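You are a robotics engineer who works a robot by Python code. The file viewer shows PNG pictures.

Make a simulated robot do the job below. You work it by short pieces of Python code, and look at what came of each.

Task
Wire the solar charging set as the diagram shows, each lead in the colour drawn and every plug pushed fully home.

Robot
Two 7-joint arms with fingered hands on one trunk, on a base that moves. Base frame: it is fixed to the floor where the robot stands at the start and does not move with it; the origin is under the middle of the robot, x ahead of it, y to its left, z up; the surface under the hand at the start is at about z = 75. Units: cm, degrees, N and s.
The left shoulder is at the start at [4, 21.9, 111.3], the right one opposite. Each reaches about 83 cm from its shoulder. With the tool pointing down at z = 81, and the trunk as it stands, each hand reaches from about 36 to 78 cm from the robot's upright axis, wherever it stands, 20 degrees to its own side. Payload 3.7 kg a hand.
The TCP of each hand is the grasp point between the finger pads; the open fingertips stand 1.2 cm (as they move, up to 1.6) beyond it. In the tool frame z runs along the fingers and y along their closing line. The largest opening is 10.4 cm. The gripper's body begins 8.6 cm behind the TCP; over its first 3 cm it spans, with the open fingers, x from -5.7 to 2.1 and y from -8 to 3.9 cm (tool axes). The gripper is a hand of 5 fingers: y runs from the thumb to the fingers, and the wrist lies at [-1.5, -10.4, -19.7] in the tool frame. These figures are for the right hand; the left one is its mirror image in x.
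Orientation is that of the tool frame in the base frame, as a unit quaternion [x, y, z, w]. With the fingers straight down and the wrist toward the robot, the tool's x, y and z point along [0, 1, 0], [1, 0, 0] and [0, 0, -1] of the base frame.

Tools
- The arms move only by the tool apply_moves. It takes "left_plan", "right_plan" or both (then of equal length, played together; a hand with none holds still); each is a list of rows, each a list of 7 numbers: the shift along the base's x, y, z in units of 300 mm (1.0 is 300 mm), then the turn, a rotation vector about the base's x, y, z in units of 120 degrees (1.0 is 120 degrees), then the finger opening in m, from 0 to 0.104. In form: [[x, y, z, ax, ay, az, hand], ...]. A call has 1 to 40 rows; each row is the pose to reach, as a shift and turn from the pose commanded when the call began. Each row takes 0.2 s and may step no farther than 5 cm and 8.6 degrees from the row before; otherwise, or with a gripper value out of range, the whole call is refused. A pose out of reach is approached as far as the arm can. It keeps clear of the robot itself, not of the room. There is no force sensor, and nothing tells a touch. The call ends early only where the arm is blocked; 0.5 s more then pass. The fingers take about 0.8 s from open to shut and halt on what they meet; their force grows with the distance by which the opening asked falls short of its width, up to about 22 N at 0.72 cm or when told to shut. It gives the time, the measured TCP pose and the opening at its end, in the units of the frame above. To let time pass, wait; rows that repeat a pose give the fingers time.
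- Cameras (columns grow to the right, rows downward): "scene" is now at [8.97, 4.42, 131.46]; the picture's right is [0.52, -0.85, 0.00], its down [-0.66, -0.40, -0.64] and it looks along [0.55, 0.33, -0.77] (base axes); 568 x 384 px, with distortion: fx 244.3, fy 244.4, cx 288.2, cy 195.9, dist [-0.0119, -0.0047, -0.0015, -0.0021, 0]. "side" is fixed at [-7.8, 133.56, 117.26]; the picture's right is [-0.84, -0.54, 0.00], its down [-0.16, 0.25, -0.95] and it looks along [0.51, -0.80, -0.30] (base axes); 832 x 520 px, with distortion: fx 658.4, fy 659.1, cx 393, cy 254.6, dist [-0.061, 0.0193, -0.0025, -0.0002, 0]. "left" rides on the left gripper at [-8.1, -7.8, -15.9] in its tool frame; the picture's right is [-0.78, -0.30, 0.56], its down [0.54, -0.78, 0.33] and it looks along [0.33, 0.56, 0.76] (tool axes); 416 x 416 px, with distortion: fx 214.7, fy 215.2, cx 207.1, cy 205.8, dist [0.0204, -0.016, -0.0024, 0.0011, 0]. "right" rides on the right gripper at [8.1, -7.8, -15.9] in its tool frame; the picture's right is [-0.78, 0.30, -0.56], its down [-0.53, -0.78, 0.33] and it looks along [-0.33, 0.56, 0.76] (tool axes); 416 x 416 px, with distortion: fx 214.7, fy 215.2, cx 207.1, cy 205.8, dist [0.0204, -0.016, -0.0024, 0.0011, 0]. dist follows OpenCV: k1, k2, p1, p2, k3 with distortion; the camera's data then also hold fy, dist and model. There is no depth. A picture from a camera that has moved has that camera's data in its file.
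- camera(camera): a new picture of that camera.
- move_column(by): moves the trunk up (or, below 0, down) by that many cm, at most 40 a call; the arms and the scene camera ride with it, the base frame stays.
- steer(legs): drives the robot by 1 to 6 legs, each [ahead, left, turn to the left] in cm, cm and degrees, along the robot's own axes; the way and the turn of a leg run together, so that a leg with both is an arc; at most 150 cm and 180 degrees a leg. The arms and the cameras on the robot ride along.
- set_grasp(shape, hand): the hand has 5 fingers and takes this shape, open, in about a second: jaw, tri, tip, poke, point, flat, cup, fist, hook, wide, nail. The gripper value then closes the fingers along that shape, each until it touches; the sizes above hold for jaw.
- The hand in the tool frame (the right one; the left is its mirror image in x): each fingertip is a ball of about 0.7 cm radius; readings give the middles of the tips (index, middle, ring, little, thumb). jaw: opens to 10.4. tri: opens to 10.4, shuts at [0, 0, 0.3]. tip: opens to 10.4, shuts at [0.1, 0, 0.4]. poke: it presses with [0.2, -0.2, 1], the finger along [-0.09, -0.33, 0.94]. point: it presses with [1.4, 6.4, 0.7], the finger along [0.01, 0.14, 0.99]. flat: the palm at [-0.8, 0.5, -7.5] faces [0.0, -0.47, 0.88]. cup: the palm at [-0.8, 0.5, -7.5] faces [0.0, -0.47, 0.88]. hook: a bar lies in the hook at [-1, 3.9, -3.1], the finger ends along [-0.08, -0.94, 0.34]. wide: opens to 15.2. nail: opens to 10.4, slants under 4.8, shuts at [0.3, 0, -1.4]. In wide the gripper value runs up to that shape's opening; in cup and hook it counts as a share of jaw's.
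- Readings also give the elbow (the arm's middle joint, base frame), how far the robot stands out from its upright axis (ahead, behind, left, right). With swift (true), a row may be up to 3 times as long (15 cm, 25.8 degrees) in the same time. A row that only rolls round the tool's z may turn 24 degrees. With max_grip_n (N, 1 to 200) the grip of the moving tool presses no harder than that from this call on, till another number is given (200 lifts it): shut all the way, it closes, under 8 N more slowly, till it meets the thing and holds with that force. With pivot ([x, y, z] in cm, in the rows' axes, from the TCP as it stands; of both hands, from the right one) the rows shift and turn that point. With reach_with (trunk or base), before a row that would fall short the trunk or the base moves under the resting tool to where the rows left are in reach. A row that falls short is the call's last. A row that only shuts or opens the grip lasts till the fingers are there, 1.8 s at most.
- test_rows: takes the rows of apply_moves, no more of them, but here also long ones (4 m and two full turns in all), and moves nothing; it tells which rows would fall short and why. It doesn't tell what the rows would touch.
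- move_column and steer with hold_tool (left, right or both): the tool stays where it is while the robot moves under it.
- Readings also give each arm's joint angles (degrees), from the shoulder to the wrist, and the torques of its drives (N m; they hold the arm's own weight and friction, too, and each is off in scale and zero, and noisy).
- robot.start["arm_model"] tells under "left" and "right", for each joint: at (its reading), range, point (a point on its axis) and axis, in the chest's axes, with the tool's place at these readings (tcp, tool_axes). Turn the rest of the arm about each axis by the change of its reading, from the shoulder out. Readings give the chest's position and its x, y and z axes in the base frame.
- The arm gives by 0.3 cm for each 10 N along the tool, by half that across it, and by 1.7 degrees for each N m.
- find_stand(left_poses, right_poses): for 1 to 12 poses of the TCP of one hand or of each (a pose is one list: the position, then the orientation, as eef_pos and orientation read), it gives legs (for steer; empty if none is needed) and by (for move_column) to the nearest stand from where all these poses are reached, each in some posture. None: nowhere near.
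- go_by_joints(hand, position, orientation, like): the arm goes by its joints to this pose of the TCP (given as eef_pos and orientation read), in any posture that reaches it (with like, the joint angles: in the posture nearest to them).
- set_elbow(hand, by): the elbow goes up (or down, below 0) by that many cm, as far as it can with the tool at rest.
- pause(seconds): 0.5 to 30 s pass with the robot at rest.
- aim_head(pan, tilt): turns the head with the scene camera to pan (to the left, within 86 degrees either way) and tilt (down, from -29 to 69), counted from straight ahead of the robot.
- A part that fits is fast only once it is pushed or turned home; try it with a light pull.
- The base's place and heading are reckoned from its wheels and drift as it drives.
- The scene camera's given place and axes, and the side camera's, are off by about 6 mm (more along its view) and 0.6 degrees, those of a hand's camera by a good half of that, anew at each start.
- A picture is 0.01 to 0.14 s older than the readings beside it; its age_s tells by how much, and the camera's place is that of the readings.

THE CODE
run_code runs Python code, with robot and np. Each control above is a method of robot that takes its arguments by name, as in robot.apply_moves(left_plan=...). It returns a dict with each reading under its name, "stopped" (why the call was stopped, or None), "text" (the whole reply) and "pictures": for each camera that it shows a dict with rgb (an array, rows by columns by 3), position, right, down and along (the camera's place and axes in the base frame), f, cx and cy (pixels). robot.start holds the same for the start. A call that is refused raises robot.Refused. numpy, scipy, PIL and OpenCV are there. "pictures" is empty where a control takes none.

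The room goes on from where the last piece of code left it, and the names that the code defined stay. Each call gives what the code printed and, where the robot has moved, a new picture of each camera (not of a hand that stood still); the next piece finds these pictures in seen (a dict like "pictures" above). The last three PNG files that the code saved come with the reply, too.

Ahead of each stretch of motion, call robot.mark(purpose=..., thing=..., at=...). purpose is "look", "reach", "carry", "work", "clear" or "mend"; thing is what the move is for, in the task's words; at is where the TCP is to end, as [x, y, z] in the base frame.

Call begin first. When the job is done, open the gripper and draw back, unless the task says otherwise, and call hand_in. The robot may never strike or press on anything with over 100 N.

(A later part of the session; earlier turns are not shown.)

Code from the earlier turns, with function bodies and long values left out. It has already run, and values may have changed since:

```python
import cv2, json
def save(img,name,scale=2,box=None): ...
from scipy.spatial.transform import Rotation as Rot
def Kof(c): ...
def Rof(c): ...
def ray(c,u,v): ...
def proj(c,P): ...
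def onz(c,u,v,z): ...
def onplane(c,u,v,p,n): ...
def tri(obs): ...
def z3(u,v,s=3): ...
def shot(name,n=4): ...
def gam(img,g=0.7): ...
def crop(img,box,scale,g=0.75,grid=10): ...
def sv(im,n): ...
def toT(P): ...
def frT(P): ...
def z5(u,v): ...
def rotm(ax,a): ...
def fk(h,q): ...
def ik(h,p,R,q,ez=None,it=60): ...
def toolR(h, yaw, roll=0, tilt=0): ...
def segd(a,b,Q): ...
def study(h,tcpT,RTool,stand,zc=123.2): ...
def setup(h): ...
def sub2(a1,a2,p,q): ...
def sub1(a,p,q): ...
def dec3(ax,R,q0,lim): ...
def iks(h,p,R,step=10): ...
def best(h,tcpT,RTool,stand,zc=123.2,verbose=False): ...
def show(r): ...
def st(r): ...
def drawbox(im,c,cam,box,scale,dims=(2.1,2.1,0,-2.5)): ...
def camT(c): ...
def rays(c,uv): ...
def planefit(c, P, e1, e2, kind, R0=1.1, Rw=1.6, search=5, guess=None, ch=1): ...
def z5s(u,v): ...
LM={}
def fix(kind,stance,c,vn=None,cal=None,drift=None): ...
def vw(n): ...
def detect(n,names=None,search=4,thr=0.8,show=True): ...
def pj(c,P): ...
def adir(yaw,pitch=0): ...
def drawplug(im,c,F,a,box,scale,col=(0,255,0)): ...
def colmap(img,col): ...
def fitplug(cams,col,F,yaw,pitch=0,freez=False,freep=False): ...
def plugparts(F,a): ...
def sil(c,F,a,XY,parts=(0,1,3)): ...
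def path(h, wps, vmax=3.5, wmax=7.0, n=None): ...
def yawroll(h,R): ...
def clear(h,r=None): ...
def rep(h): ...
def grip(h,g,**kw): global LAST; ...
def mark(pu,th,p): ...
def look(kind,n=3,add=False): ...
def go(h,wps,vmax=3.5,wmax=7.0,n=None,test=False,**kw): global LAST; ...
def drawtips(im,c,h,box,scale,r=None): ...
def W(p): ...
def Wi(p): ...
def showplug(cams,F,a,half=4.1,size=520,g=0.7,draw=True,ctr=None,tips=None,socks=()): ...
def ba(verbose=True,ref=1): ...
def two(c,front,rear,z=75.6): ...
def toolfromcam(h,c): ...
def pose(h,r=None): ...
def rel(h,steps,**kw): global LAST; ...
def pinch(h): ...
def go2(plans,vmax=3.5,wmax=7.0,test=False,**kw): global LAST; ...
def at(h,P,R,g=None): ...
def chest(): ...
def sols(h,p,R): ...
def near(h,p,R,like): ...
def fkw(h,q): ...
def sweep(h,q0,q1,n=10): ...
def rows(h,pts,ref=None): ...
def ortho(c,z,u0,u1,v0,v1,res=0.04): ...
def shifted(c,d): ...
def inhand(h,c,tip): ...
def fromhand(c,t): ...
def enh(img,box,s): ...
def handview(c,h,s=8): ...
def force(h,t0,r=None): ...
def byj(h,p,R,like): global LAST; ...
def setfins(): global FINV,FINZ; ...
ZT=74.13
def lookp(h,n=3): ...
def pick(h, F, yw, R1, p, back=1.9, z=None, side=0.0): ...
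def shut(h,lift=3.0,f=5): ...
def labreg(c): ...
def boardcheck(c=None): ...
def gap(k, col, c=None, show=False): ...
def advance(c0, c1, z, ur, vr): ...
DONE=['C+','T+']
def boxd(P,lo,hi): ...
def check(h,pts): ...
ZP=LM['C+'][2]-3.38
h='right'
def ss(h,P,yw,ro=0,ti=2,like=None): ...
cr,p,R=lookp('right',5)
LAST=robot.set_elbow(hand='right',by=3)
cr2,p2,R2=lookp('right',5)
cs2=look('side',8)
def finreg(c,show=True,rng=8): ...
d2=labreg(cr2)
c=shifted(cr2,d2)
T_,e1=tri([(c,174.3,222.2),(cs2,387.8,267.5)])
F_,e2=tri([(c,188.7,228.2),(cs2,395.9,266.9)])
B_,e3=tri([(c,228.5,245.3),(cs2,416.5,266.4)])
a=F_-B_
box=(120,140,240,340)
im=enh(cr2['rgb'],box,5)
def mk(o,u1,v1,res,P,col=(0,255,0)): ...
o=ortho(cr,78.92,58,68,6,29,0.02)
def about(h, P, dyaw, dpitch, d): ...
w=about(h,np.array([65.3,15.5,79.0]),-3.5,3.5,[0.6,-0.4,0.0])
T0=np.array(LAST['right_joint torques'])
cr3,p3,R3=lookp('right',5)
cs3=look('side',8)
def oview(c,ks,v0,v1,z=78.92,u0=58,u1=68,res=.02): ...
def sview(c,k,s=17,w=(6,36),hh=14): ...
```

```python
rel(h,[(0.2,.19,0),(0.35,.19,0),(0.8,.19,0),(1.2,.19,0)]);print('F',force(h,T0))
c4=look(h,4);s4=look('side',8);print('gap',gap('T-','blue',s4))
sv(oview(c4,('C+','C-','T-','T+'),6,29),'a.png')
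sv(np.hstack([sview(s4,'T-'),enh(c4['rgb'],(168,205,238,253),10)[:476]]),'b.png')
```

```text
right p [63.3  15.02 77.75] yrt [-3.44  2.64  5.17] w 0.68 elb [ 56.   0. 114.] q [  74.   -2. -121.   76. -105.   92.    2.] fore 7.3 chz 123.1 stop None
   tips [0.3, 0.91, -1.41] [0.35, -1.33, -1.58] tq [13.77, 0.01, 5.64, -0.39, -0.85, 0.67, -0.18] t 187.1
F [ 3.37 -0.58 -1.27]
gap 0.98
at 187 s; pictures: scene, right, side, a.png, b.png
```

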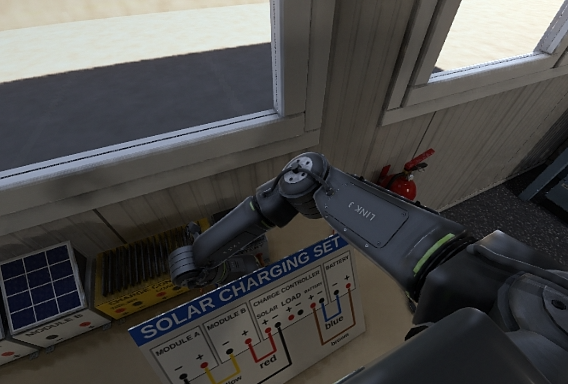

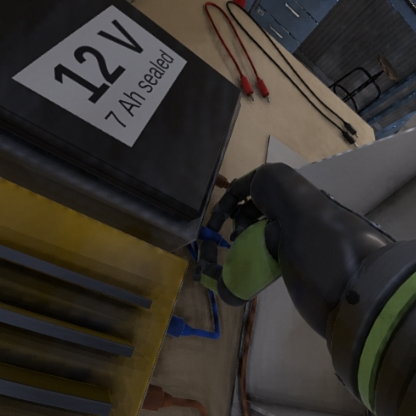

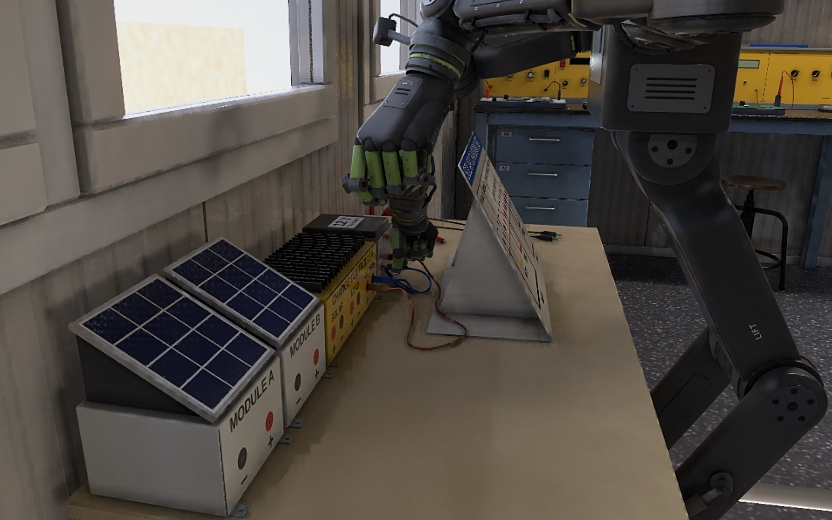

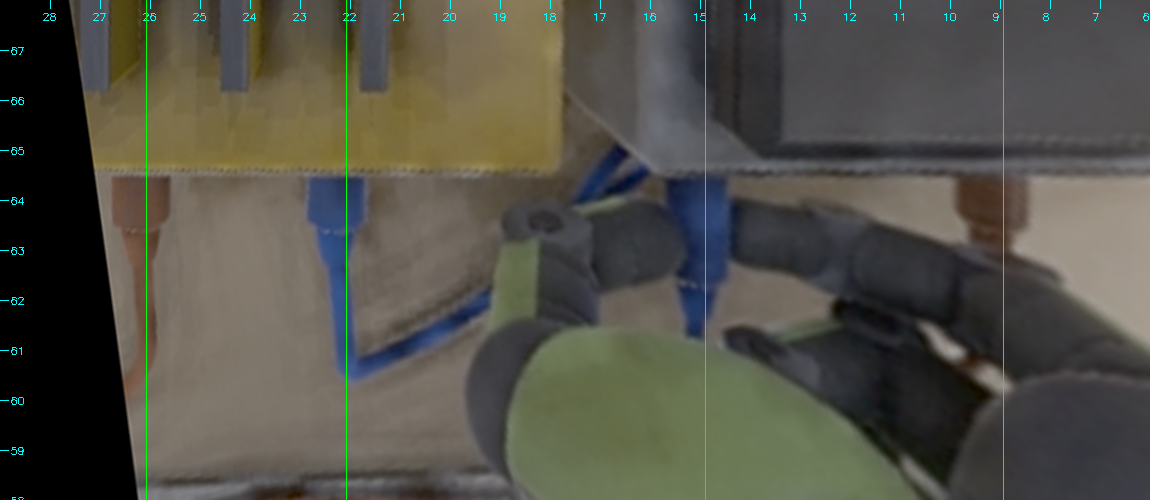

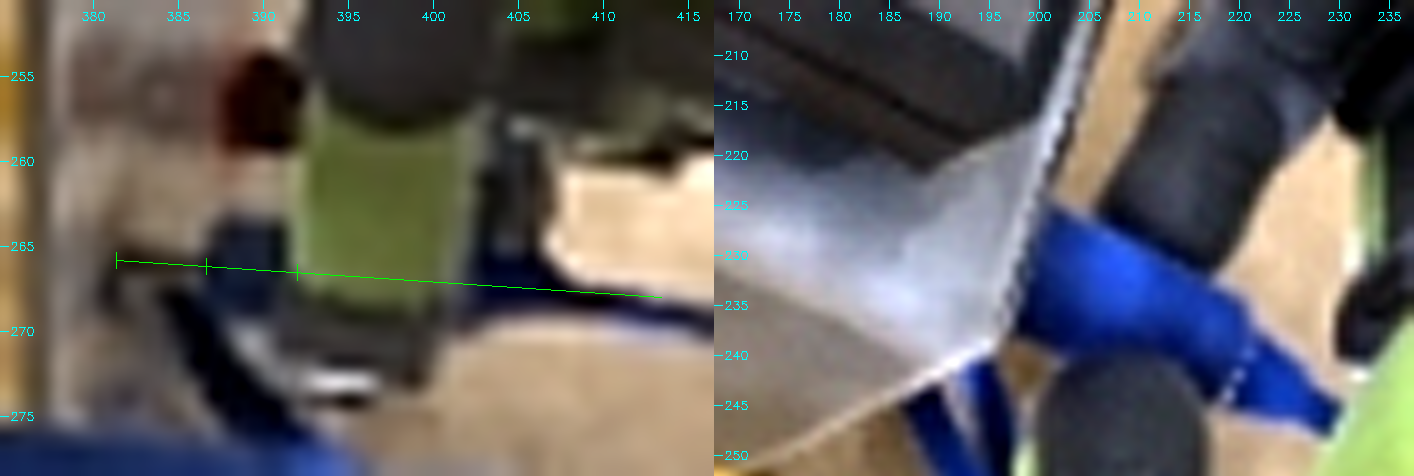

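```python
rel(h,[(0.4,0.03,0),(0.8,0.05,0)]);F=force(h,T0);print('F',F)
c5=look(h,3);s5=look('side',6);g=gap('T-','blue',s5);print('gap',g)
if g<0.8:
    rel(h,[(-0.4,0,0),(-0.4,0,0,2.0),(-1.2,0,-.05,2.0),(-1.85,0,-.12,2.0)],max_grip_n=5)
c6=look(h,3);s6=look('side',6);print('gap',gap('T-','blue',s6))
sv(np.hstack([sview(s,'T-') for s in (s5,s6)]),'a.png')
sv(np.hstack([handview(c,h) for c in (c5,c6)]),'b.png')
```

```text
right p [63.83 15.24 77.63] yrt [-3.49  2.72  5.16] w 0.67 elb [ 56.   0. 113.] q [  74.   -2. -120.   74. -105.   92.    0.] fore 7.7 chz 123.01 stop None
   tips [0.3, 0.91, -1.41] [0.24, -1.29, -1.47] tq [16.27, -0.19, 6.26, -1.6, -1.78, 0.49, -0.01] t 187.8
F [7.71 0.73 0.3 ]
gap 1.58
gap 1.58
at 188 s; pictures: scene, right, side, a.png, b.png
```

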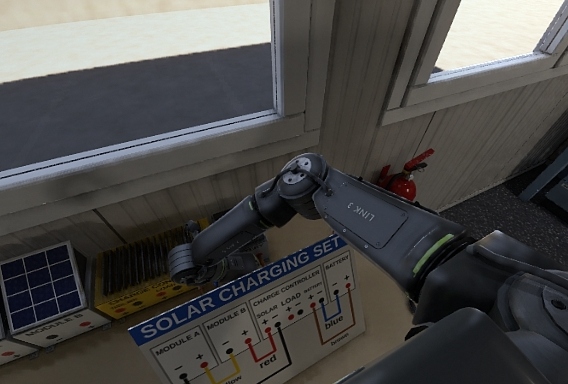

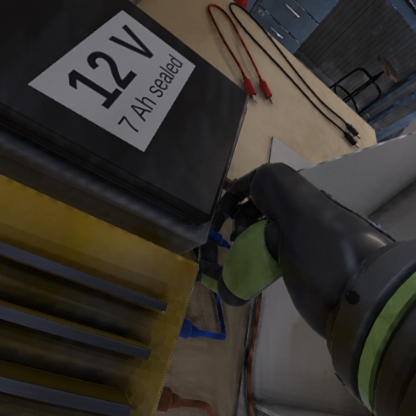

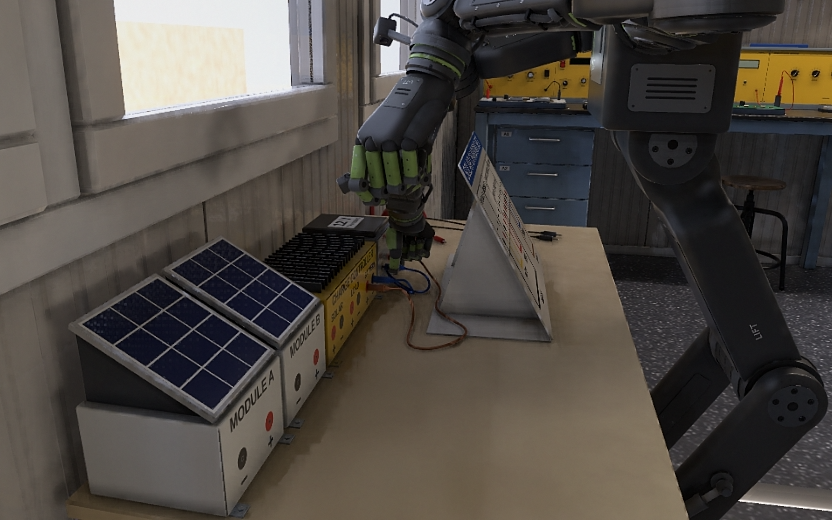

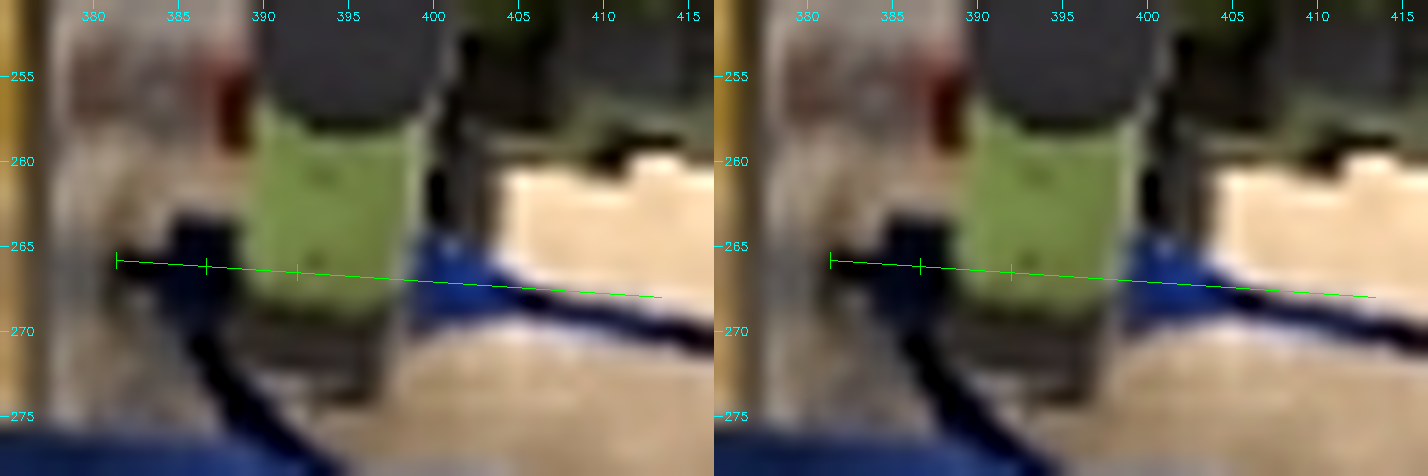

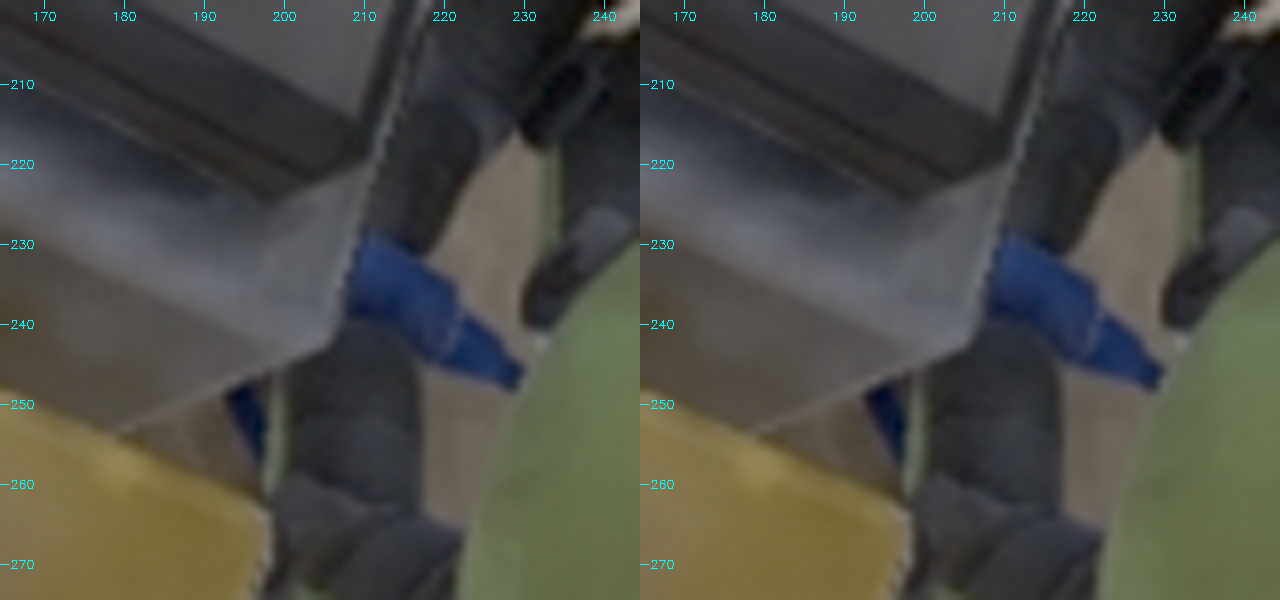

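```python
rel(h,[(-0.4,0,0),(-0.4,0,0,2.0),(-1.2,0,-.04,2.0),(-1.85,0,-.08,2.0)],max_grip_n=5)
c6=look(h,3);s6=look('side',6);print('gap',gap('T-','blue',s6))
sv(np.hstack([sview(s,'T-') for s in (s5,s6)]),'a.png')
sv(np.hstack([handview(c,h) for c in (c5,c6)]),'b.png')
```

```text
right p [62.35 15.01 77.63] yrt [-3.48  2.52  5.21] w 2.07 elb [ 56.  -0. 113.] q [  74.   -1. -121.   78. -105.   92.    4.] fore 6.7 chz 123.1 stop None
   tips [0.33, 1.64, -1.37] [0.26, -1.8, -1.53] tq [12.8, -0.66, 6.16, 0.44, -0.06, 0.74, -0.25] t 189.7
gap 0.5
at 190 s; pictures: scene, right, side, a.png, b.png
```

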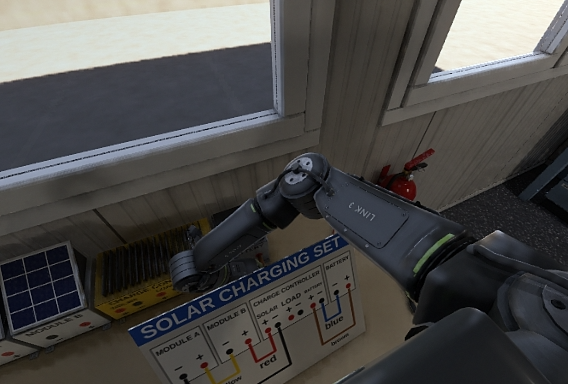

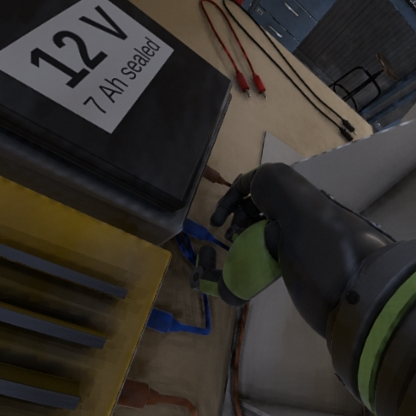

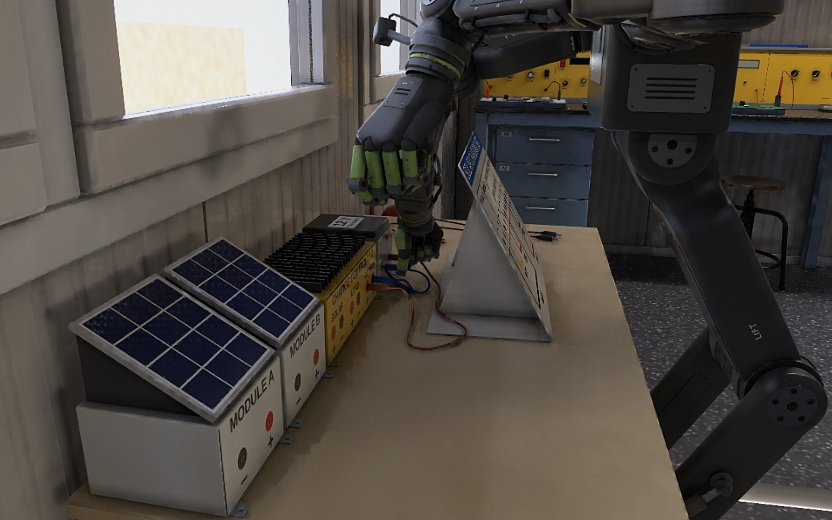

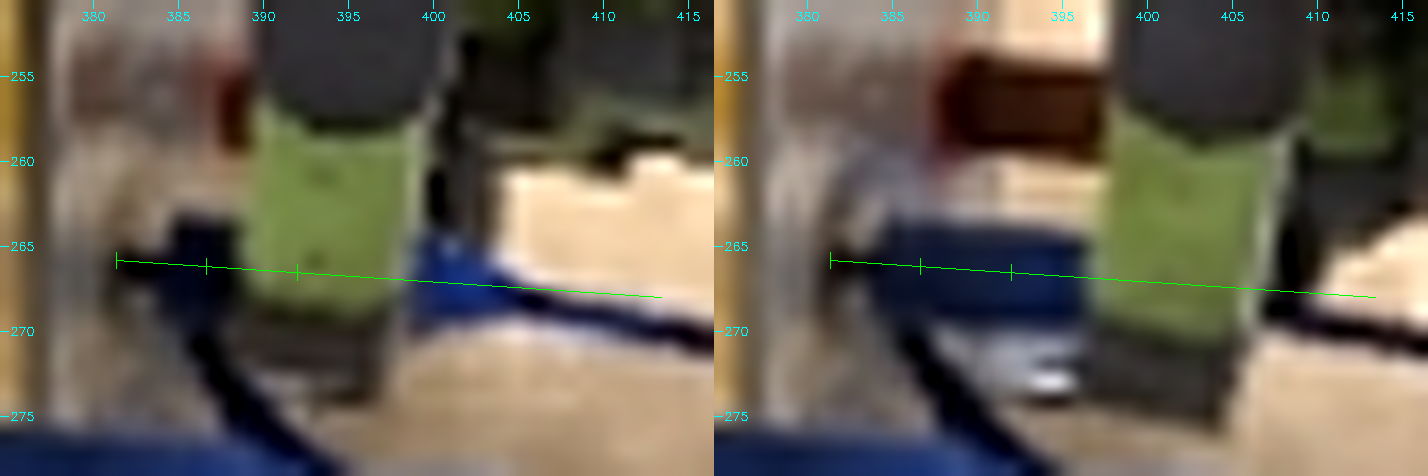

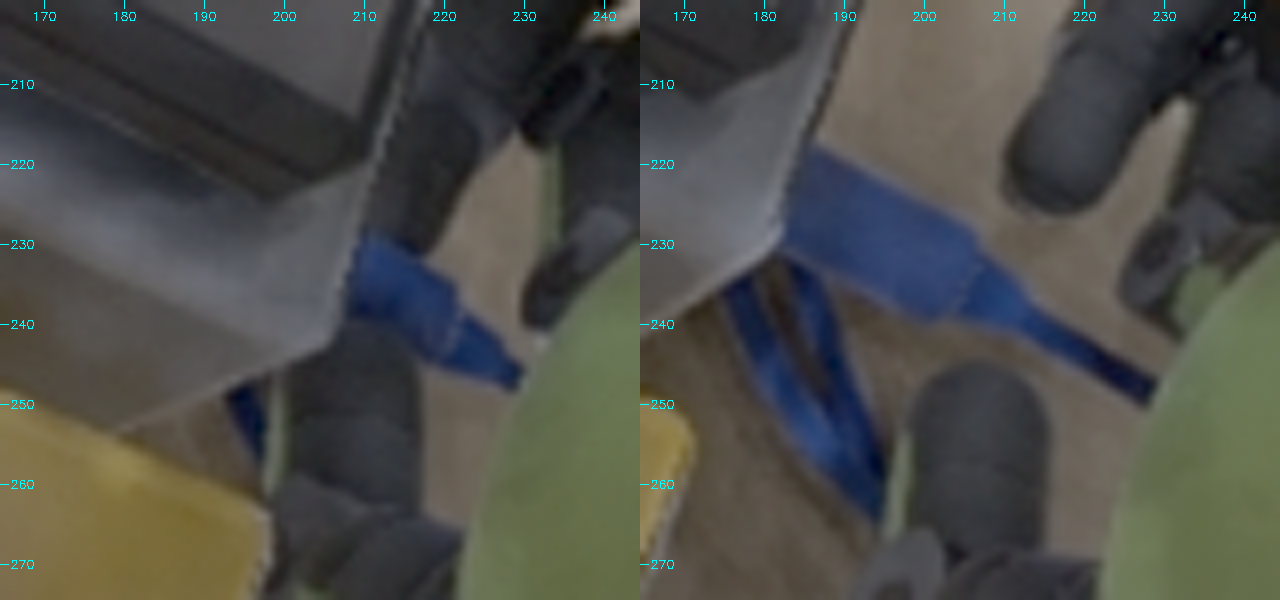

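```python
rel(h,[(0,0,0,0.0)],max_grip_n=22);c7=look(h,3)
rel(h,[(0.5,0,0),(1.0,0,0),(1.4,0,0),(1.8,0,0)]);print('F',force(h,T0))
c8=look(h,3);s8=look('side',8);print('gap',gap('T-','blue',s8))
sv(np.hstack([sview(s,'T-') for s in (s6,s8)]),'a.png')
sv(np.hstack([handview(c,h) for c in (c7,c8)]),'b.png')
sv(oview(c8,('C+','C-','T-','T+'),6,29),'c.png')
```

```text
right p [62.32 15.   77.64] yrt [-3.53  2.54  5.19] w 0.02 elb [ 56.  -0. 113.] q [  74.   -1. -121.   78. -105.   92.    4.] fore 6.7 chz 123.1 stop None
   tips [0.32, 0.5, -1.38] [0.23, -0.96, -1.59] tq [13.38, -0.74, 6.34, 0.22, -0.39, 0.71, -0.17] t 191.4
right p [63.15 15.13 77.51] yrt [-3.32  2.66  4.95] w 0.02 elb [ 57.   0. 113.] q [  74.   -2. -121.   75. -105.   92.    1.] fore 7.4 chz 123.18 stop None
   tips [0.41, 0.63, -1.27] [0.0, -0.89, -1.59] tq [20.61, 0.94, 6.6, -4.15, -3.95, 0.06, 0.22] t 192.6
F [17.78  1.92 -0.24]
gap 0.22
at 193 s; pictures: scene, right, side, a.png, b.png, c.png
```

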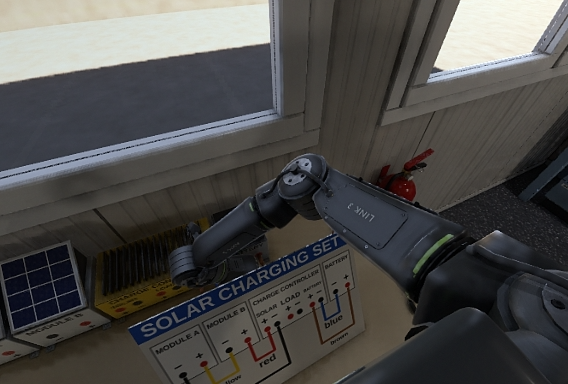

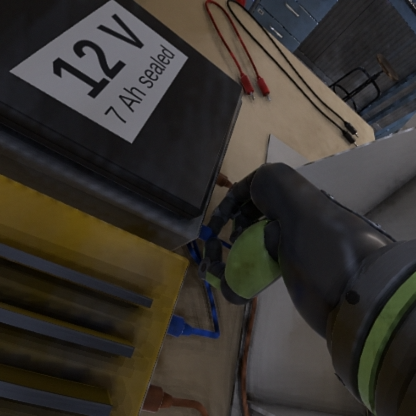

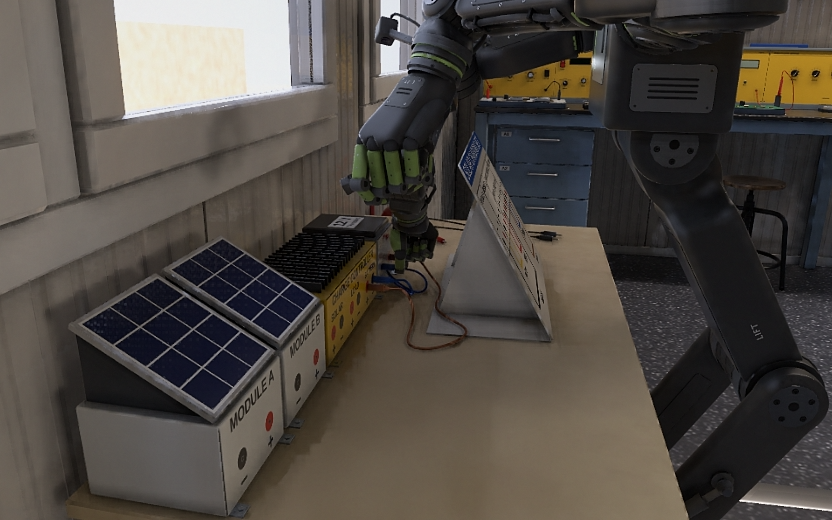

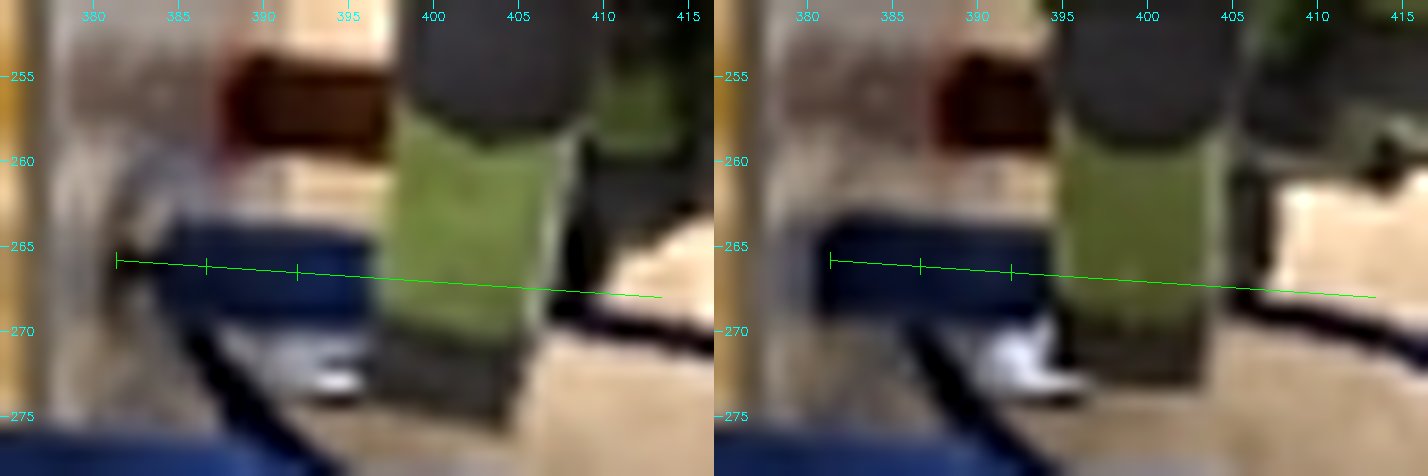

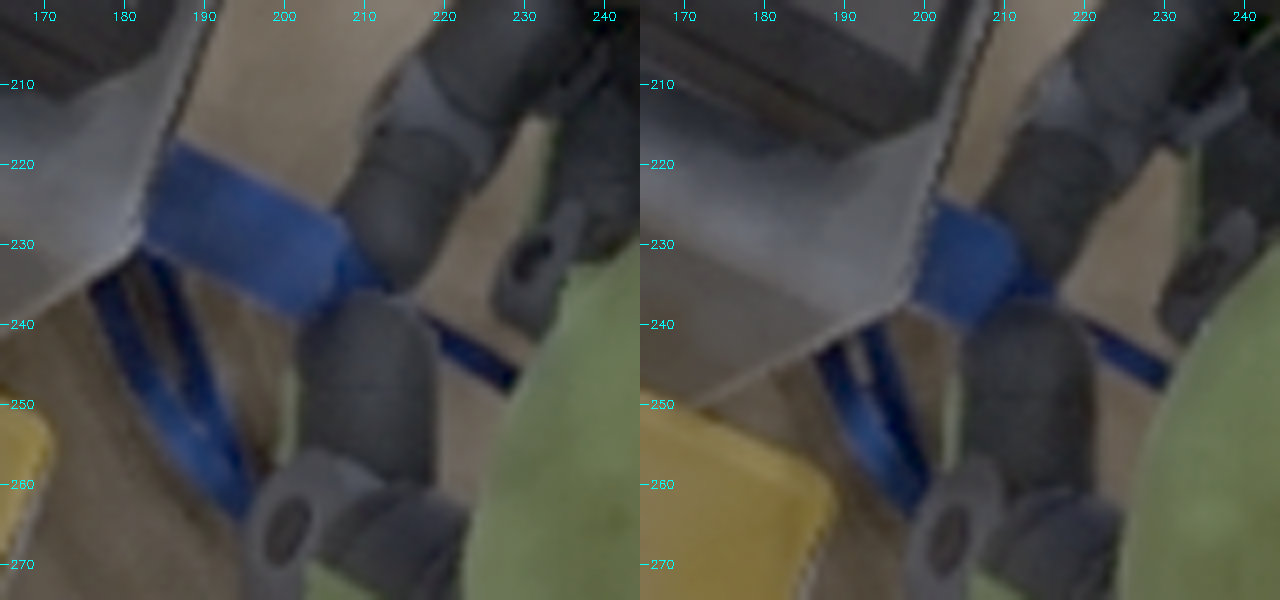

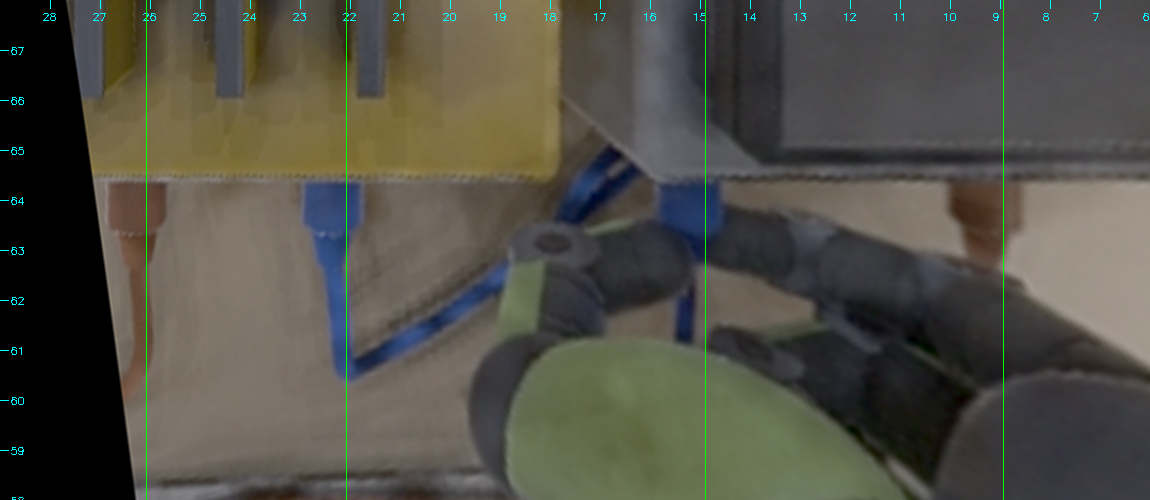

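```python
rel(h,[(0.35,0,0)]);print('F',force(h,T0))
c9=look(h,3);s9=look('side',8)
rel(h,[(-0.8,0,0),(-1.45,0,0),(-1.75,0,0)]);print('F',force(h,T0))
c10=look(h,3);s10=look('side',8)
sv(np.hstack([sview(s,'T-',12) for s in (s8,s9,s10)]),'a.png')
sv(np.vstack([oview(c,('C+','C-','T-','T+'),6,29,u0=60,u1=66) for c in (c9,c10)]),'c.png')
```

```text
right p [63.21 15.06 77.43] yrt [-3.44  2.82  4.96] w 0.02 elb [ 56.   0. 113.] q [  73.   -1. -119.   75. -106.   93.    1.] fore 7.2 chz 122.92 stop None
   tips [0.41, 0.63, -1.27] [-0.18, -0.98, -1.59] tq [22.4, 2.18, 6.53, -4.93, -5.04, -0.12, 0.29] t 193.2
F [22.49  1.77 -1.14]
right p [62.89 15.15 77.5 ] yrt [-3.63  2.83  5.46] w 0.02 elb [ 56.   0. 113.] q [  74.   -1. -119.   78. -107.   93.    3.] fore 6.9 chz 122.93 stop None
   tips [0.45, 0.58, -1.26] [0.16, -0.88, -1.58] tq [11.87, -2.09, 5.9, 1.35, 0.6, 0.77, -0.4] t 194.1
F [-3.33  0.53  1.08]
at 194 s; pictures: scene, side, a.png, c.png
```

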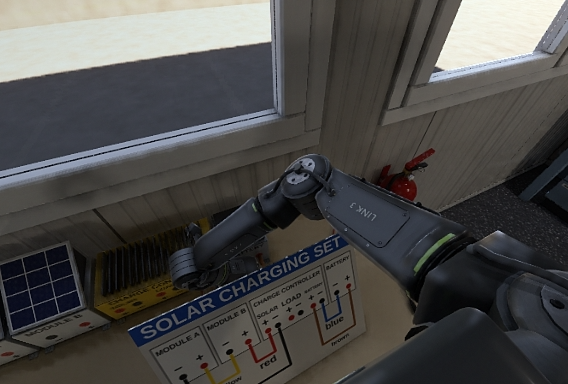

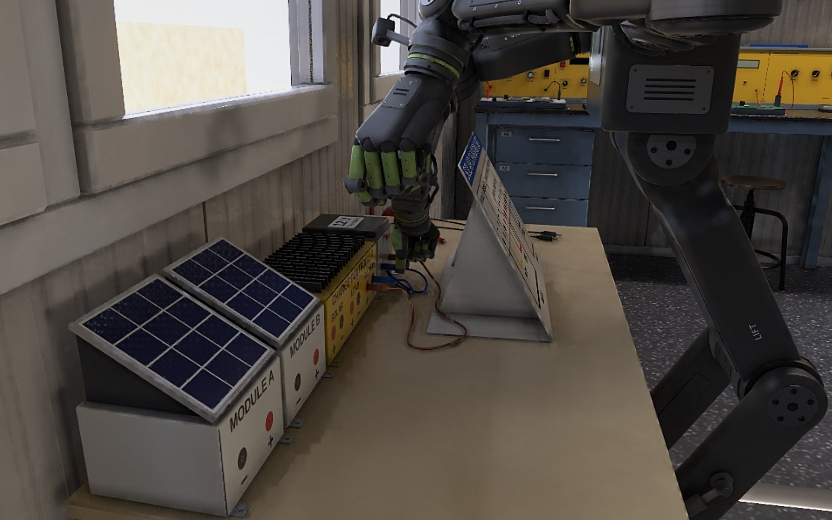

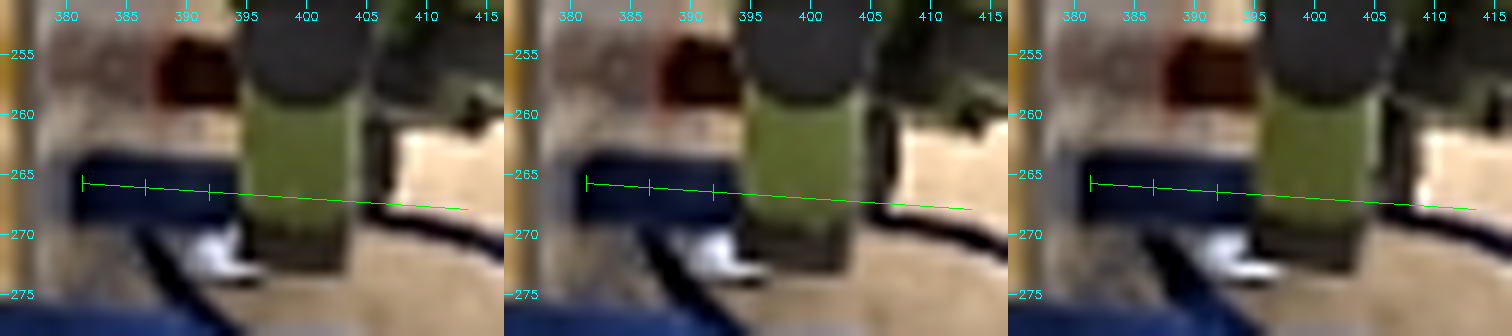

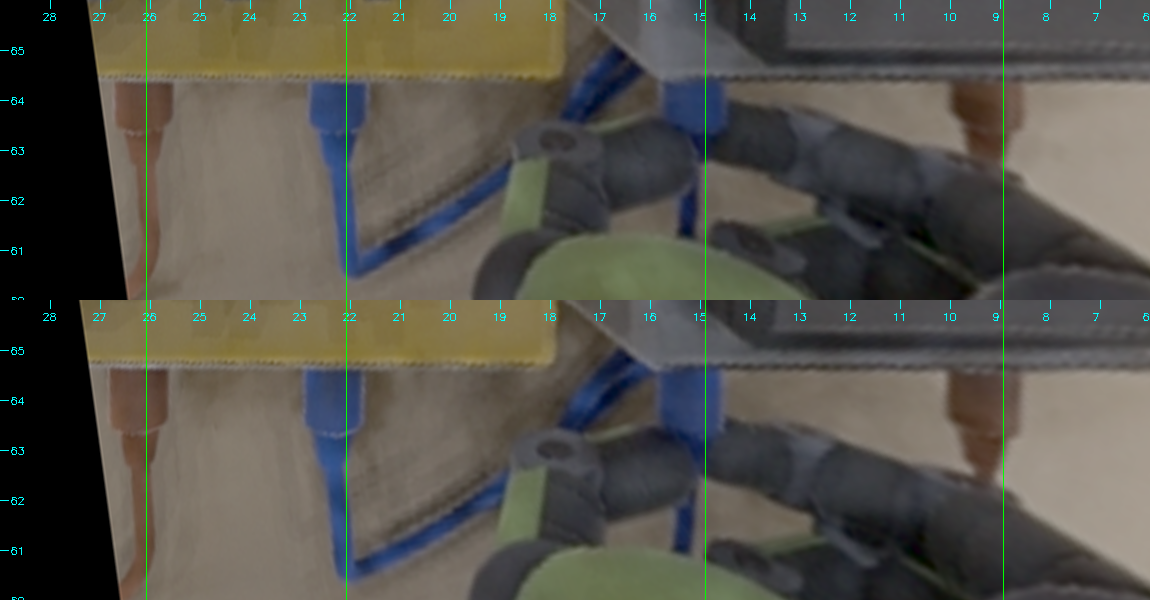

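```python
DONE.append('T-')
print([k for k in LAST.keys()])
print(LAST['text'][:2500])
print({k:v for k,v in robot.start.items() if 'stand' in k or 'out' in k})
```

```text
['stopped', 'text', 't', 'left_eef_pos', 'left_orientation', 'left_width', 'left_shape', 'left_fingertips', 'left_joint angles', 'left_joint torques', 'left_elbow', 'right_eef_pos', 'right_orientation', 'right_width', 'right_shape', 'right_fingertips', 'right_joint angles', 'right_joint torques', 'right_elbow', "right joints allow a turn about the tool's z of", 'trunk travel left (down, up)', 'robot x, y, heading', 'stands out', 'chest position', 'chest axes', 'head pan, tilt', 'pictures']
t: 194.1
left_eef_pos: [30.65, 73.53, 100.61]
left_orientation: [0.114, 0.989, -0.089, 0.007]
left_width: 2.35
left_shape: nail
left_fingertips: [[-0.22, 1.88, -1.39], [0.91, -0.4, -4.7], [2.47, -0.73, -5.59], [3.62, -0.78, -6.17], [-0.19, -1.98, -1.53]]
left_joint angles: [104.2, 88.1, -107.0, 136.7, -118.4, 92.4, -76.2]
left_joint torques: [6.49, -2.21, 6.23, 0.46, -0.62, 0.07, -0.06]
left_elbow: [-0.1, 78.26, 123.26]
right_eef_pos: [53.08, 37.14, 77.51]
right_orientation: [0.986, 0.157, 0.044, -0.033]
right_width: 0.02
right_shape: nail
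right_fingertips: [[0.45, 0.58, -1.26], [-0.72, -0.31, -5.82], [-2.57, -0.49, -6.51], [-3.68, -0.54, -7.14], [0.16, -0.88, -1.58]]
right_joint angles: [73.5, -0.8, -119.3, 77.5, -106.6, 93.0, 3.1]
right_joint torques: [11.87, -2.09, 5.9, 1.35, 0.6, 0.77, -0.4]
right_elbow: [52.3, 20.76, 113.14]
right joints allow a turn about the tool's z of: [220.0, -90.0]
trunk travel left (down, up): [-46.8, 0.3]
robot x, y, heading: [13.64, 25.67, 22.0]
stands out: [42.7, 29.1, 60.5, 27.9]
chest position: [13.58, 26.32, 122.93]
chest axes: [[0.9258, 0.3779, -0.0022], [-0.3779, 0.9258, -0.0019], [0.0013, 0.0026, 1.0]]
head pan, tilt: [-24.9, 47.9]
{'stands out': [50.1, 37.4, 59.3, 32.8]}
at 194 s; pictures: none, as the robot has not moved
```

```python
p,R=pose(h)
mark('clear','blue plug in battery -',p-R[:,2]*5)
rel(h,[(0,0,0,2.0)],max_grip_n=5)
Fr=np.array([59.6,-15.5,ZP]);R1=toolR(h,135,0,2)
tp=Wi(Fr-adir(135)*1.9)-R1@pinch(h);tp[2]=ZT
wps=[(p+[-.3,.6,4.5],R),((62,13,88),toolR(h,-12,8,3)),((63,3,93),toolR(h,-60,10,2)),((63,-9,94),toolR(h,-120,5,2)),((62,-16,88),toolR(h,-180,0,2)),(tp+[0,0,6],R1)]
pts=path(h,wps,3,7.5);check(h,pts)
q=np.array(LAST['right_joint angles'])
for P,yw,ro in [((63,3,93),-60,10),((63,-9,94),-120,5),((62,-16,88),-180,0),(tp,135,0)]: q=ss(h,P,yw,ro,2,q)
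mark('reach','red lead plug',tp+[0,0,6])
go(h,wps,3,7.5)
cr,p,R=lookp('right',5);cs=look('side',6)
sv(cv2.resize(gam(cr['rgb'],.7),None,fx=2,fy=2,interpolation=cv2.INTER_CUBIC),'a.png')
sv(ortho(cr,ZP,54,68,-24,-8,.03),'b.png')
sv(enh(cs['rgb'],(355,235,445,305),10),'c.png')
```

```text
right p [62.75 15.08 77.54] yrt [-3.46  2.82  5.5 ] w 2.12 elb [ 56.  -0. 113.] q [  74.   -1. -119.   78. -106.   93.    3.] fore 6.9 chz 122.9 stop None
   tips [0.22, 1.74, -1.29] [0.24, -1.78, -1.46] tq [12.39, -0.62, 6.34, 0.94, -0.12, 0.74, -0.17] t 195.2
34 {'board': (3.6, 'wrist', 1), 'battery': (2.7, 'thMCP', 0), 'ctrl': (2.4, 'thMCP', 0), 'T+': (2.2, 'dip', 0), 'C-': (2.3, 'thIP', 0), 'T-': (2.3, 'dip', 0)}
[63  3 93] -60 10 q [  94.   29. -111.   96.  -74.   93.   35.] elb [ 55. -16. 124.] fore 19.4 marg 22 wrist [ 68.   8. 114.] cam [ 71.  -1. 110.]
[63 -9 94] -120 5 q [  94.   51. -112.   88.  -59.   88.   61.] elb [ 48. -26. 124.] fore 21.2 marg 27 wrist [ 72. -11. 114.] cam [ 65. -19. 111.]
[ 62 -16  88] -180 0 q [  89.   70. -117.   87.  -46.   59.   85.] elb [ 39. -32. 122.] fore 22.5 marg 30 wrist [ 64. -26. 108.] cam [ 54. -24. 104.]
[ 61. -17.  74.] 135 0 q [  64.   70. -115.   87.  -30.   15.   94.] elb [ 38. -32. 117.] fore 19.1 marg 32 wrist [ 55. -26.  94.] cam [ 50. -17.  90.]
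right p [ 60.95 -17.27  80.07] yrt [134.91   0.02   1.84] w 2.12 elb [ 34. -33. 119.] q [  64.   78. -106.   96.  -58.   20.  122.] fore 18.7 chz 123.28 stop None
at 203 s; pictures: scene, right, side, a.png, b.png, c.png
```

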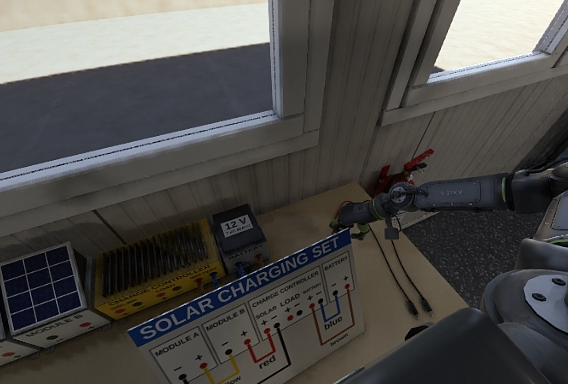

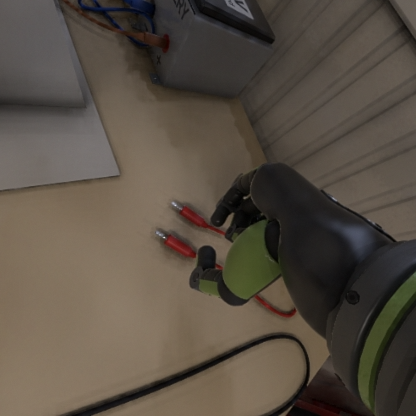

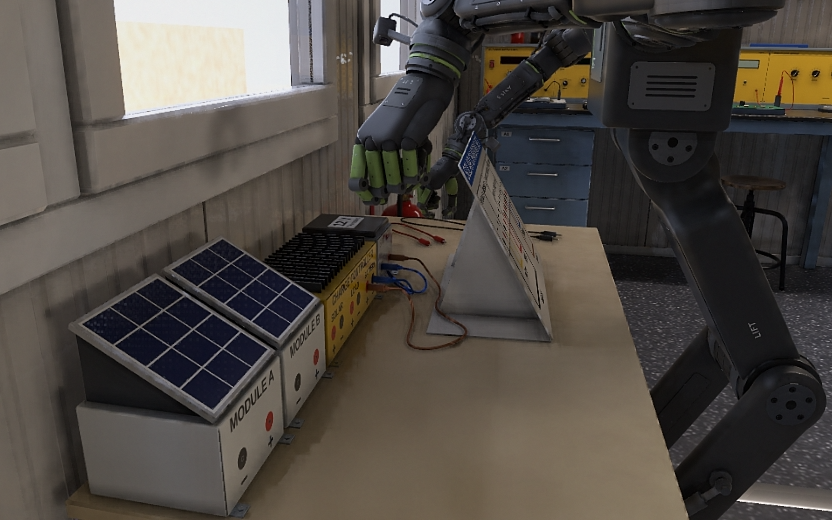

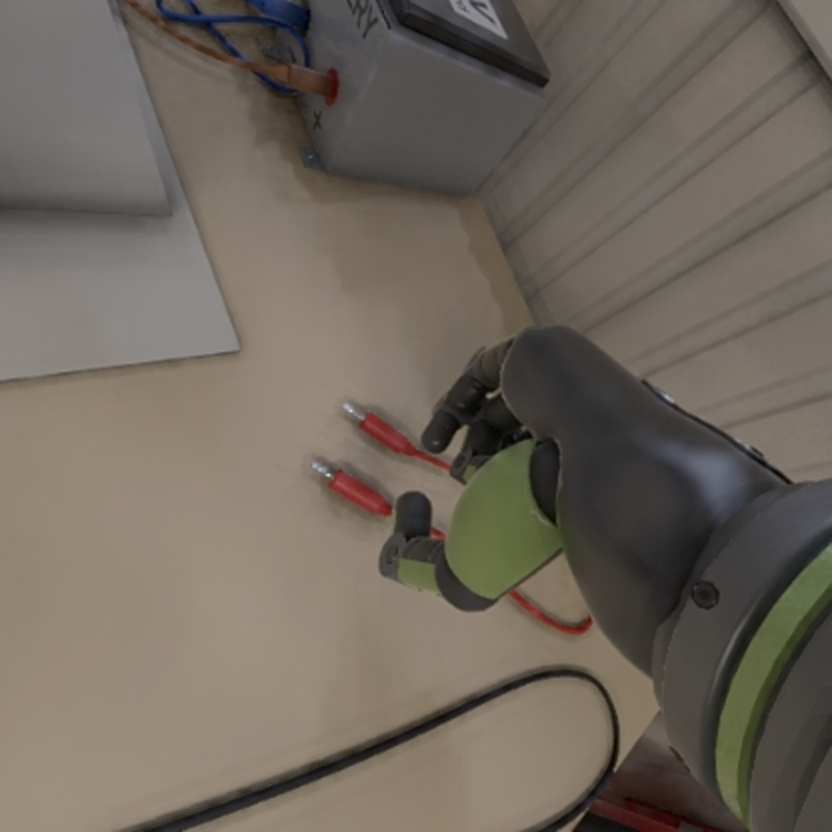

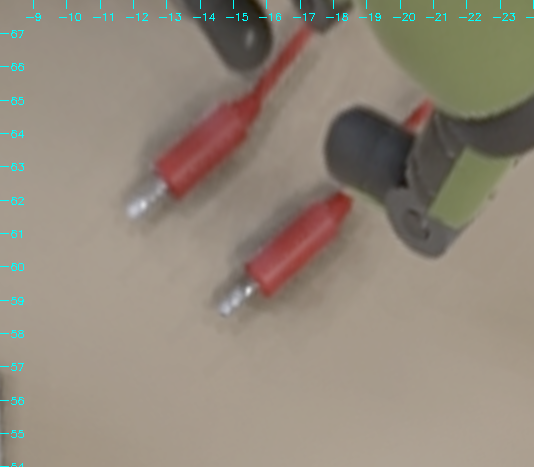

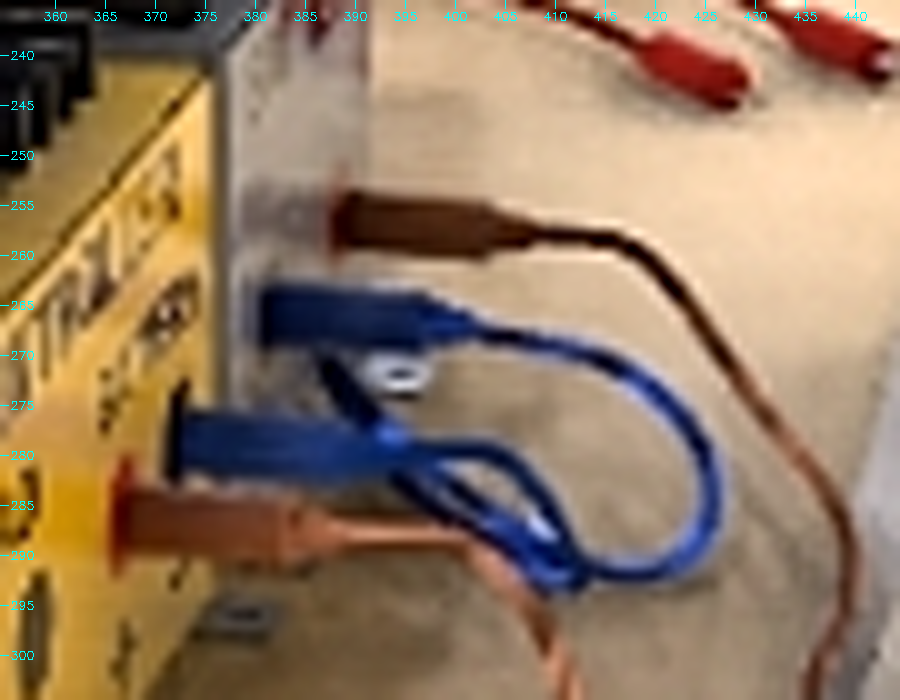

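```python
F,yw,pt,sc=fitplug([cr],'red',[59.6,-15.7,ZP],137);print(F,yw,sc)
F1,yw1,_,sc=fitplug([cr],'red',[62.5,-12.9,ZP],137);print(F1,yw1,sc)
sv(showplug([cr,cs],F,adir(yw)),'a.png')
R1=toolR(h,yw,0,2)
tp=Wi(F-adir(yw)*1.9)-R1@np.array([.28,0,-1.45]);tp[2]=ZT
p0,R0=pose(h);print(tp,p0-p)
mark('reach','red lead plug',tp)
go(h,[(tp+[0,0,3],R1),(tp+[0,0,1.3],R1)],1.5)
c1,p,R=lookp(h,4)
d=tp-p;print(d,pj(shifted(c1,d+[0,0,.25]),np.array([F,F+adir(yw)*1.5])),pj(c1,np.array([F,F+adir(yw)*1.5])))
sv(np.hstack([showplug([c1],F,adir(yw),tips=h,size=600),handview(c1,h)]),'b.png')
```

```text
[ 59.55 -15.76  75.53] 134.08712599461776 0.8912456448514868
[ 62.5  -13.08  75.53] 135.5080838300542 0.9487743680654578
[ 61.03 -17.29  74.13] [0. 0. 0.]
right p [ 61.14 -17.06  75.54] yrt [134.     0.16   2.17] w 2.12 elb [ 36. -32. 116.] q [  54.   72. -101.   88.  -49.   17.  111.] fore 18.9 chz 123.28 stop None
[-0.11 -0.24 -1.41] [[191.4  224.06]
 [176.42 215.09]] [[185.22 230.67]
 [170.73 222.24]]
at 204 s; pictures: scene, right, side, a.png, b.png
```

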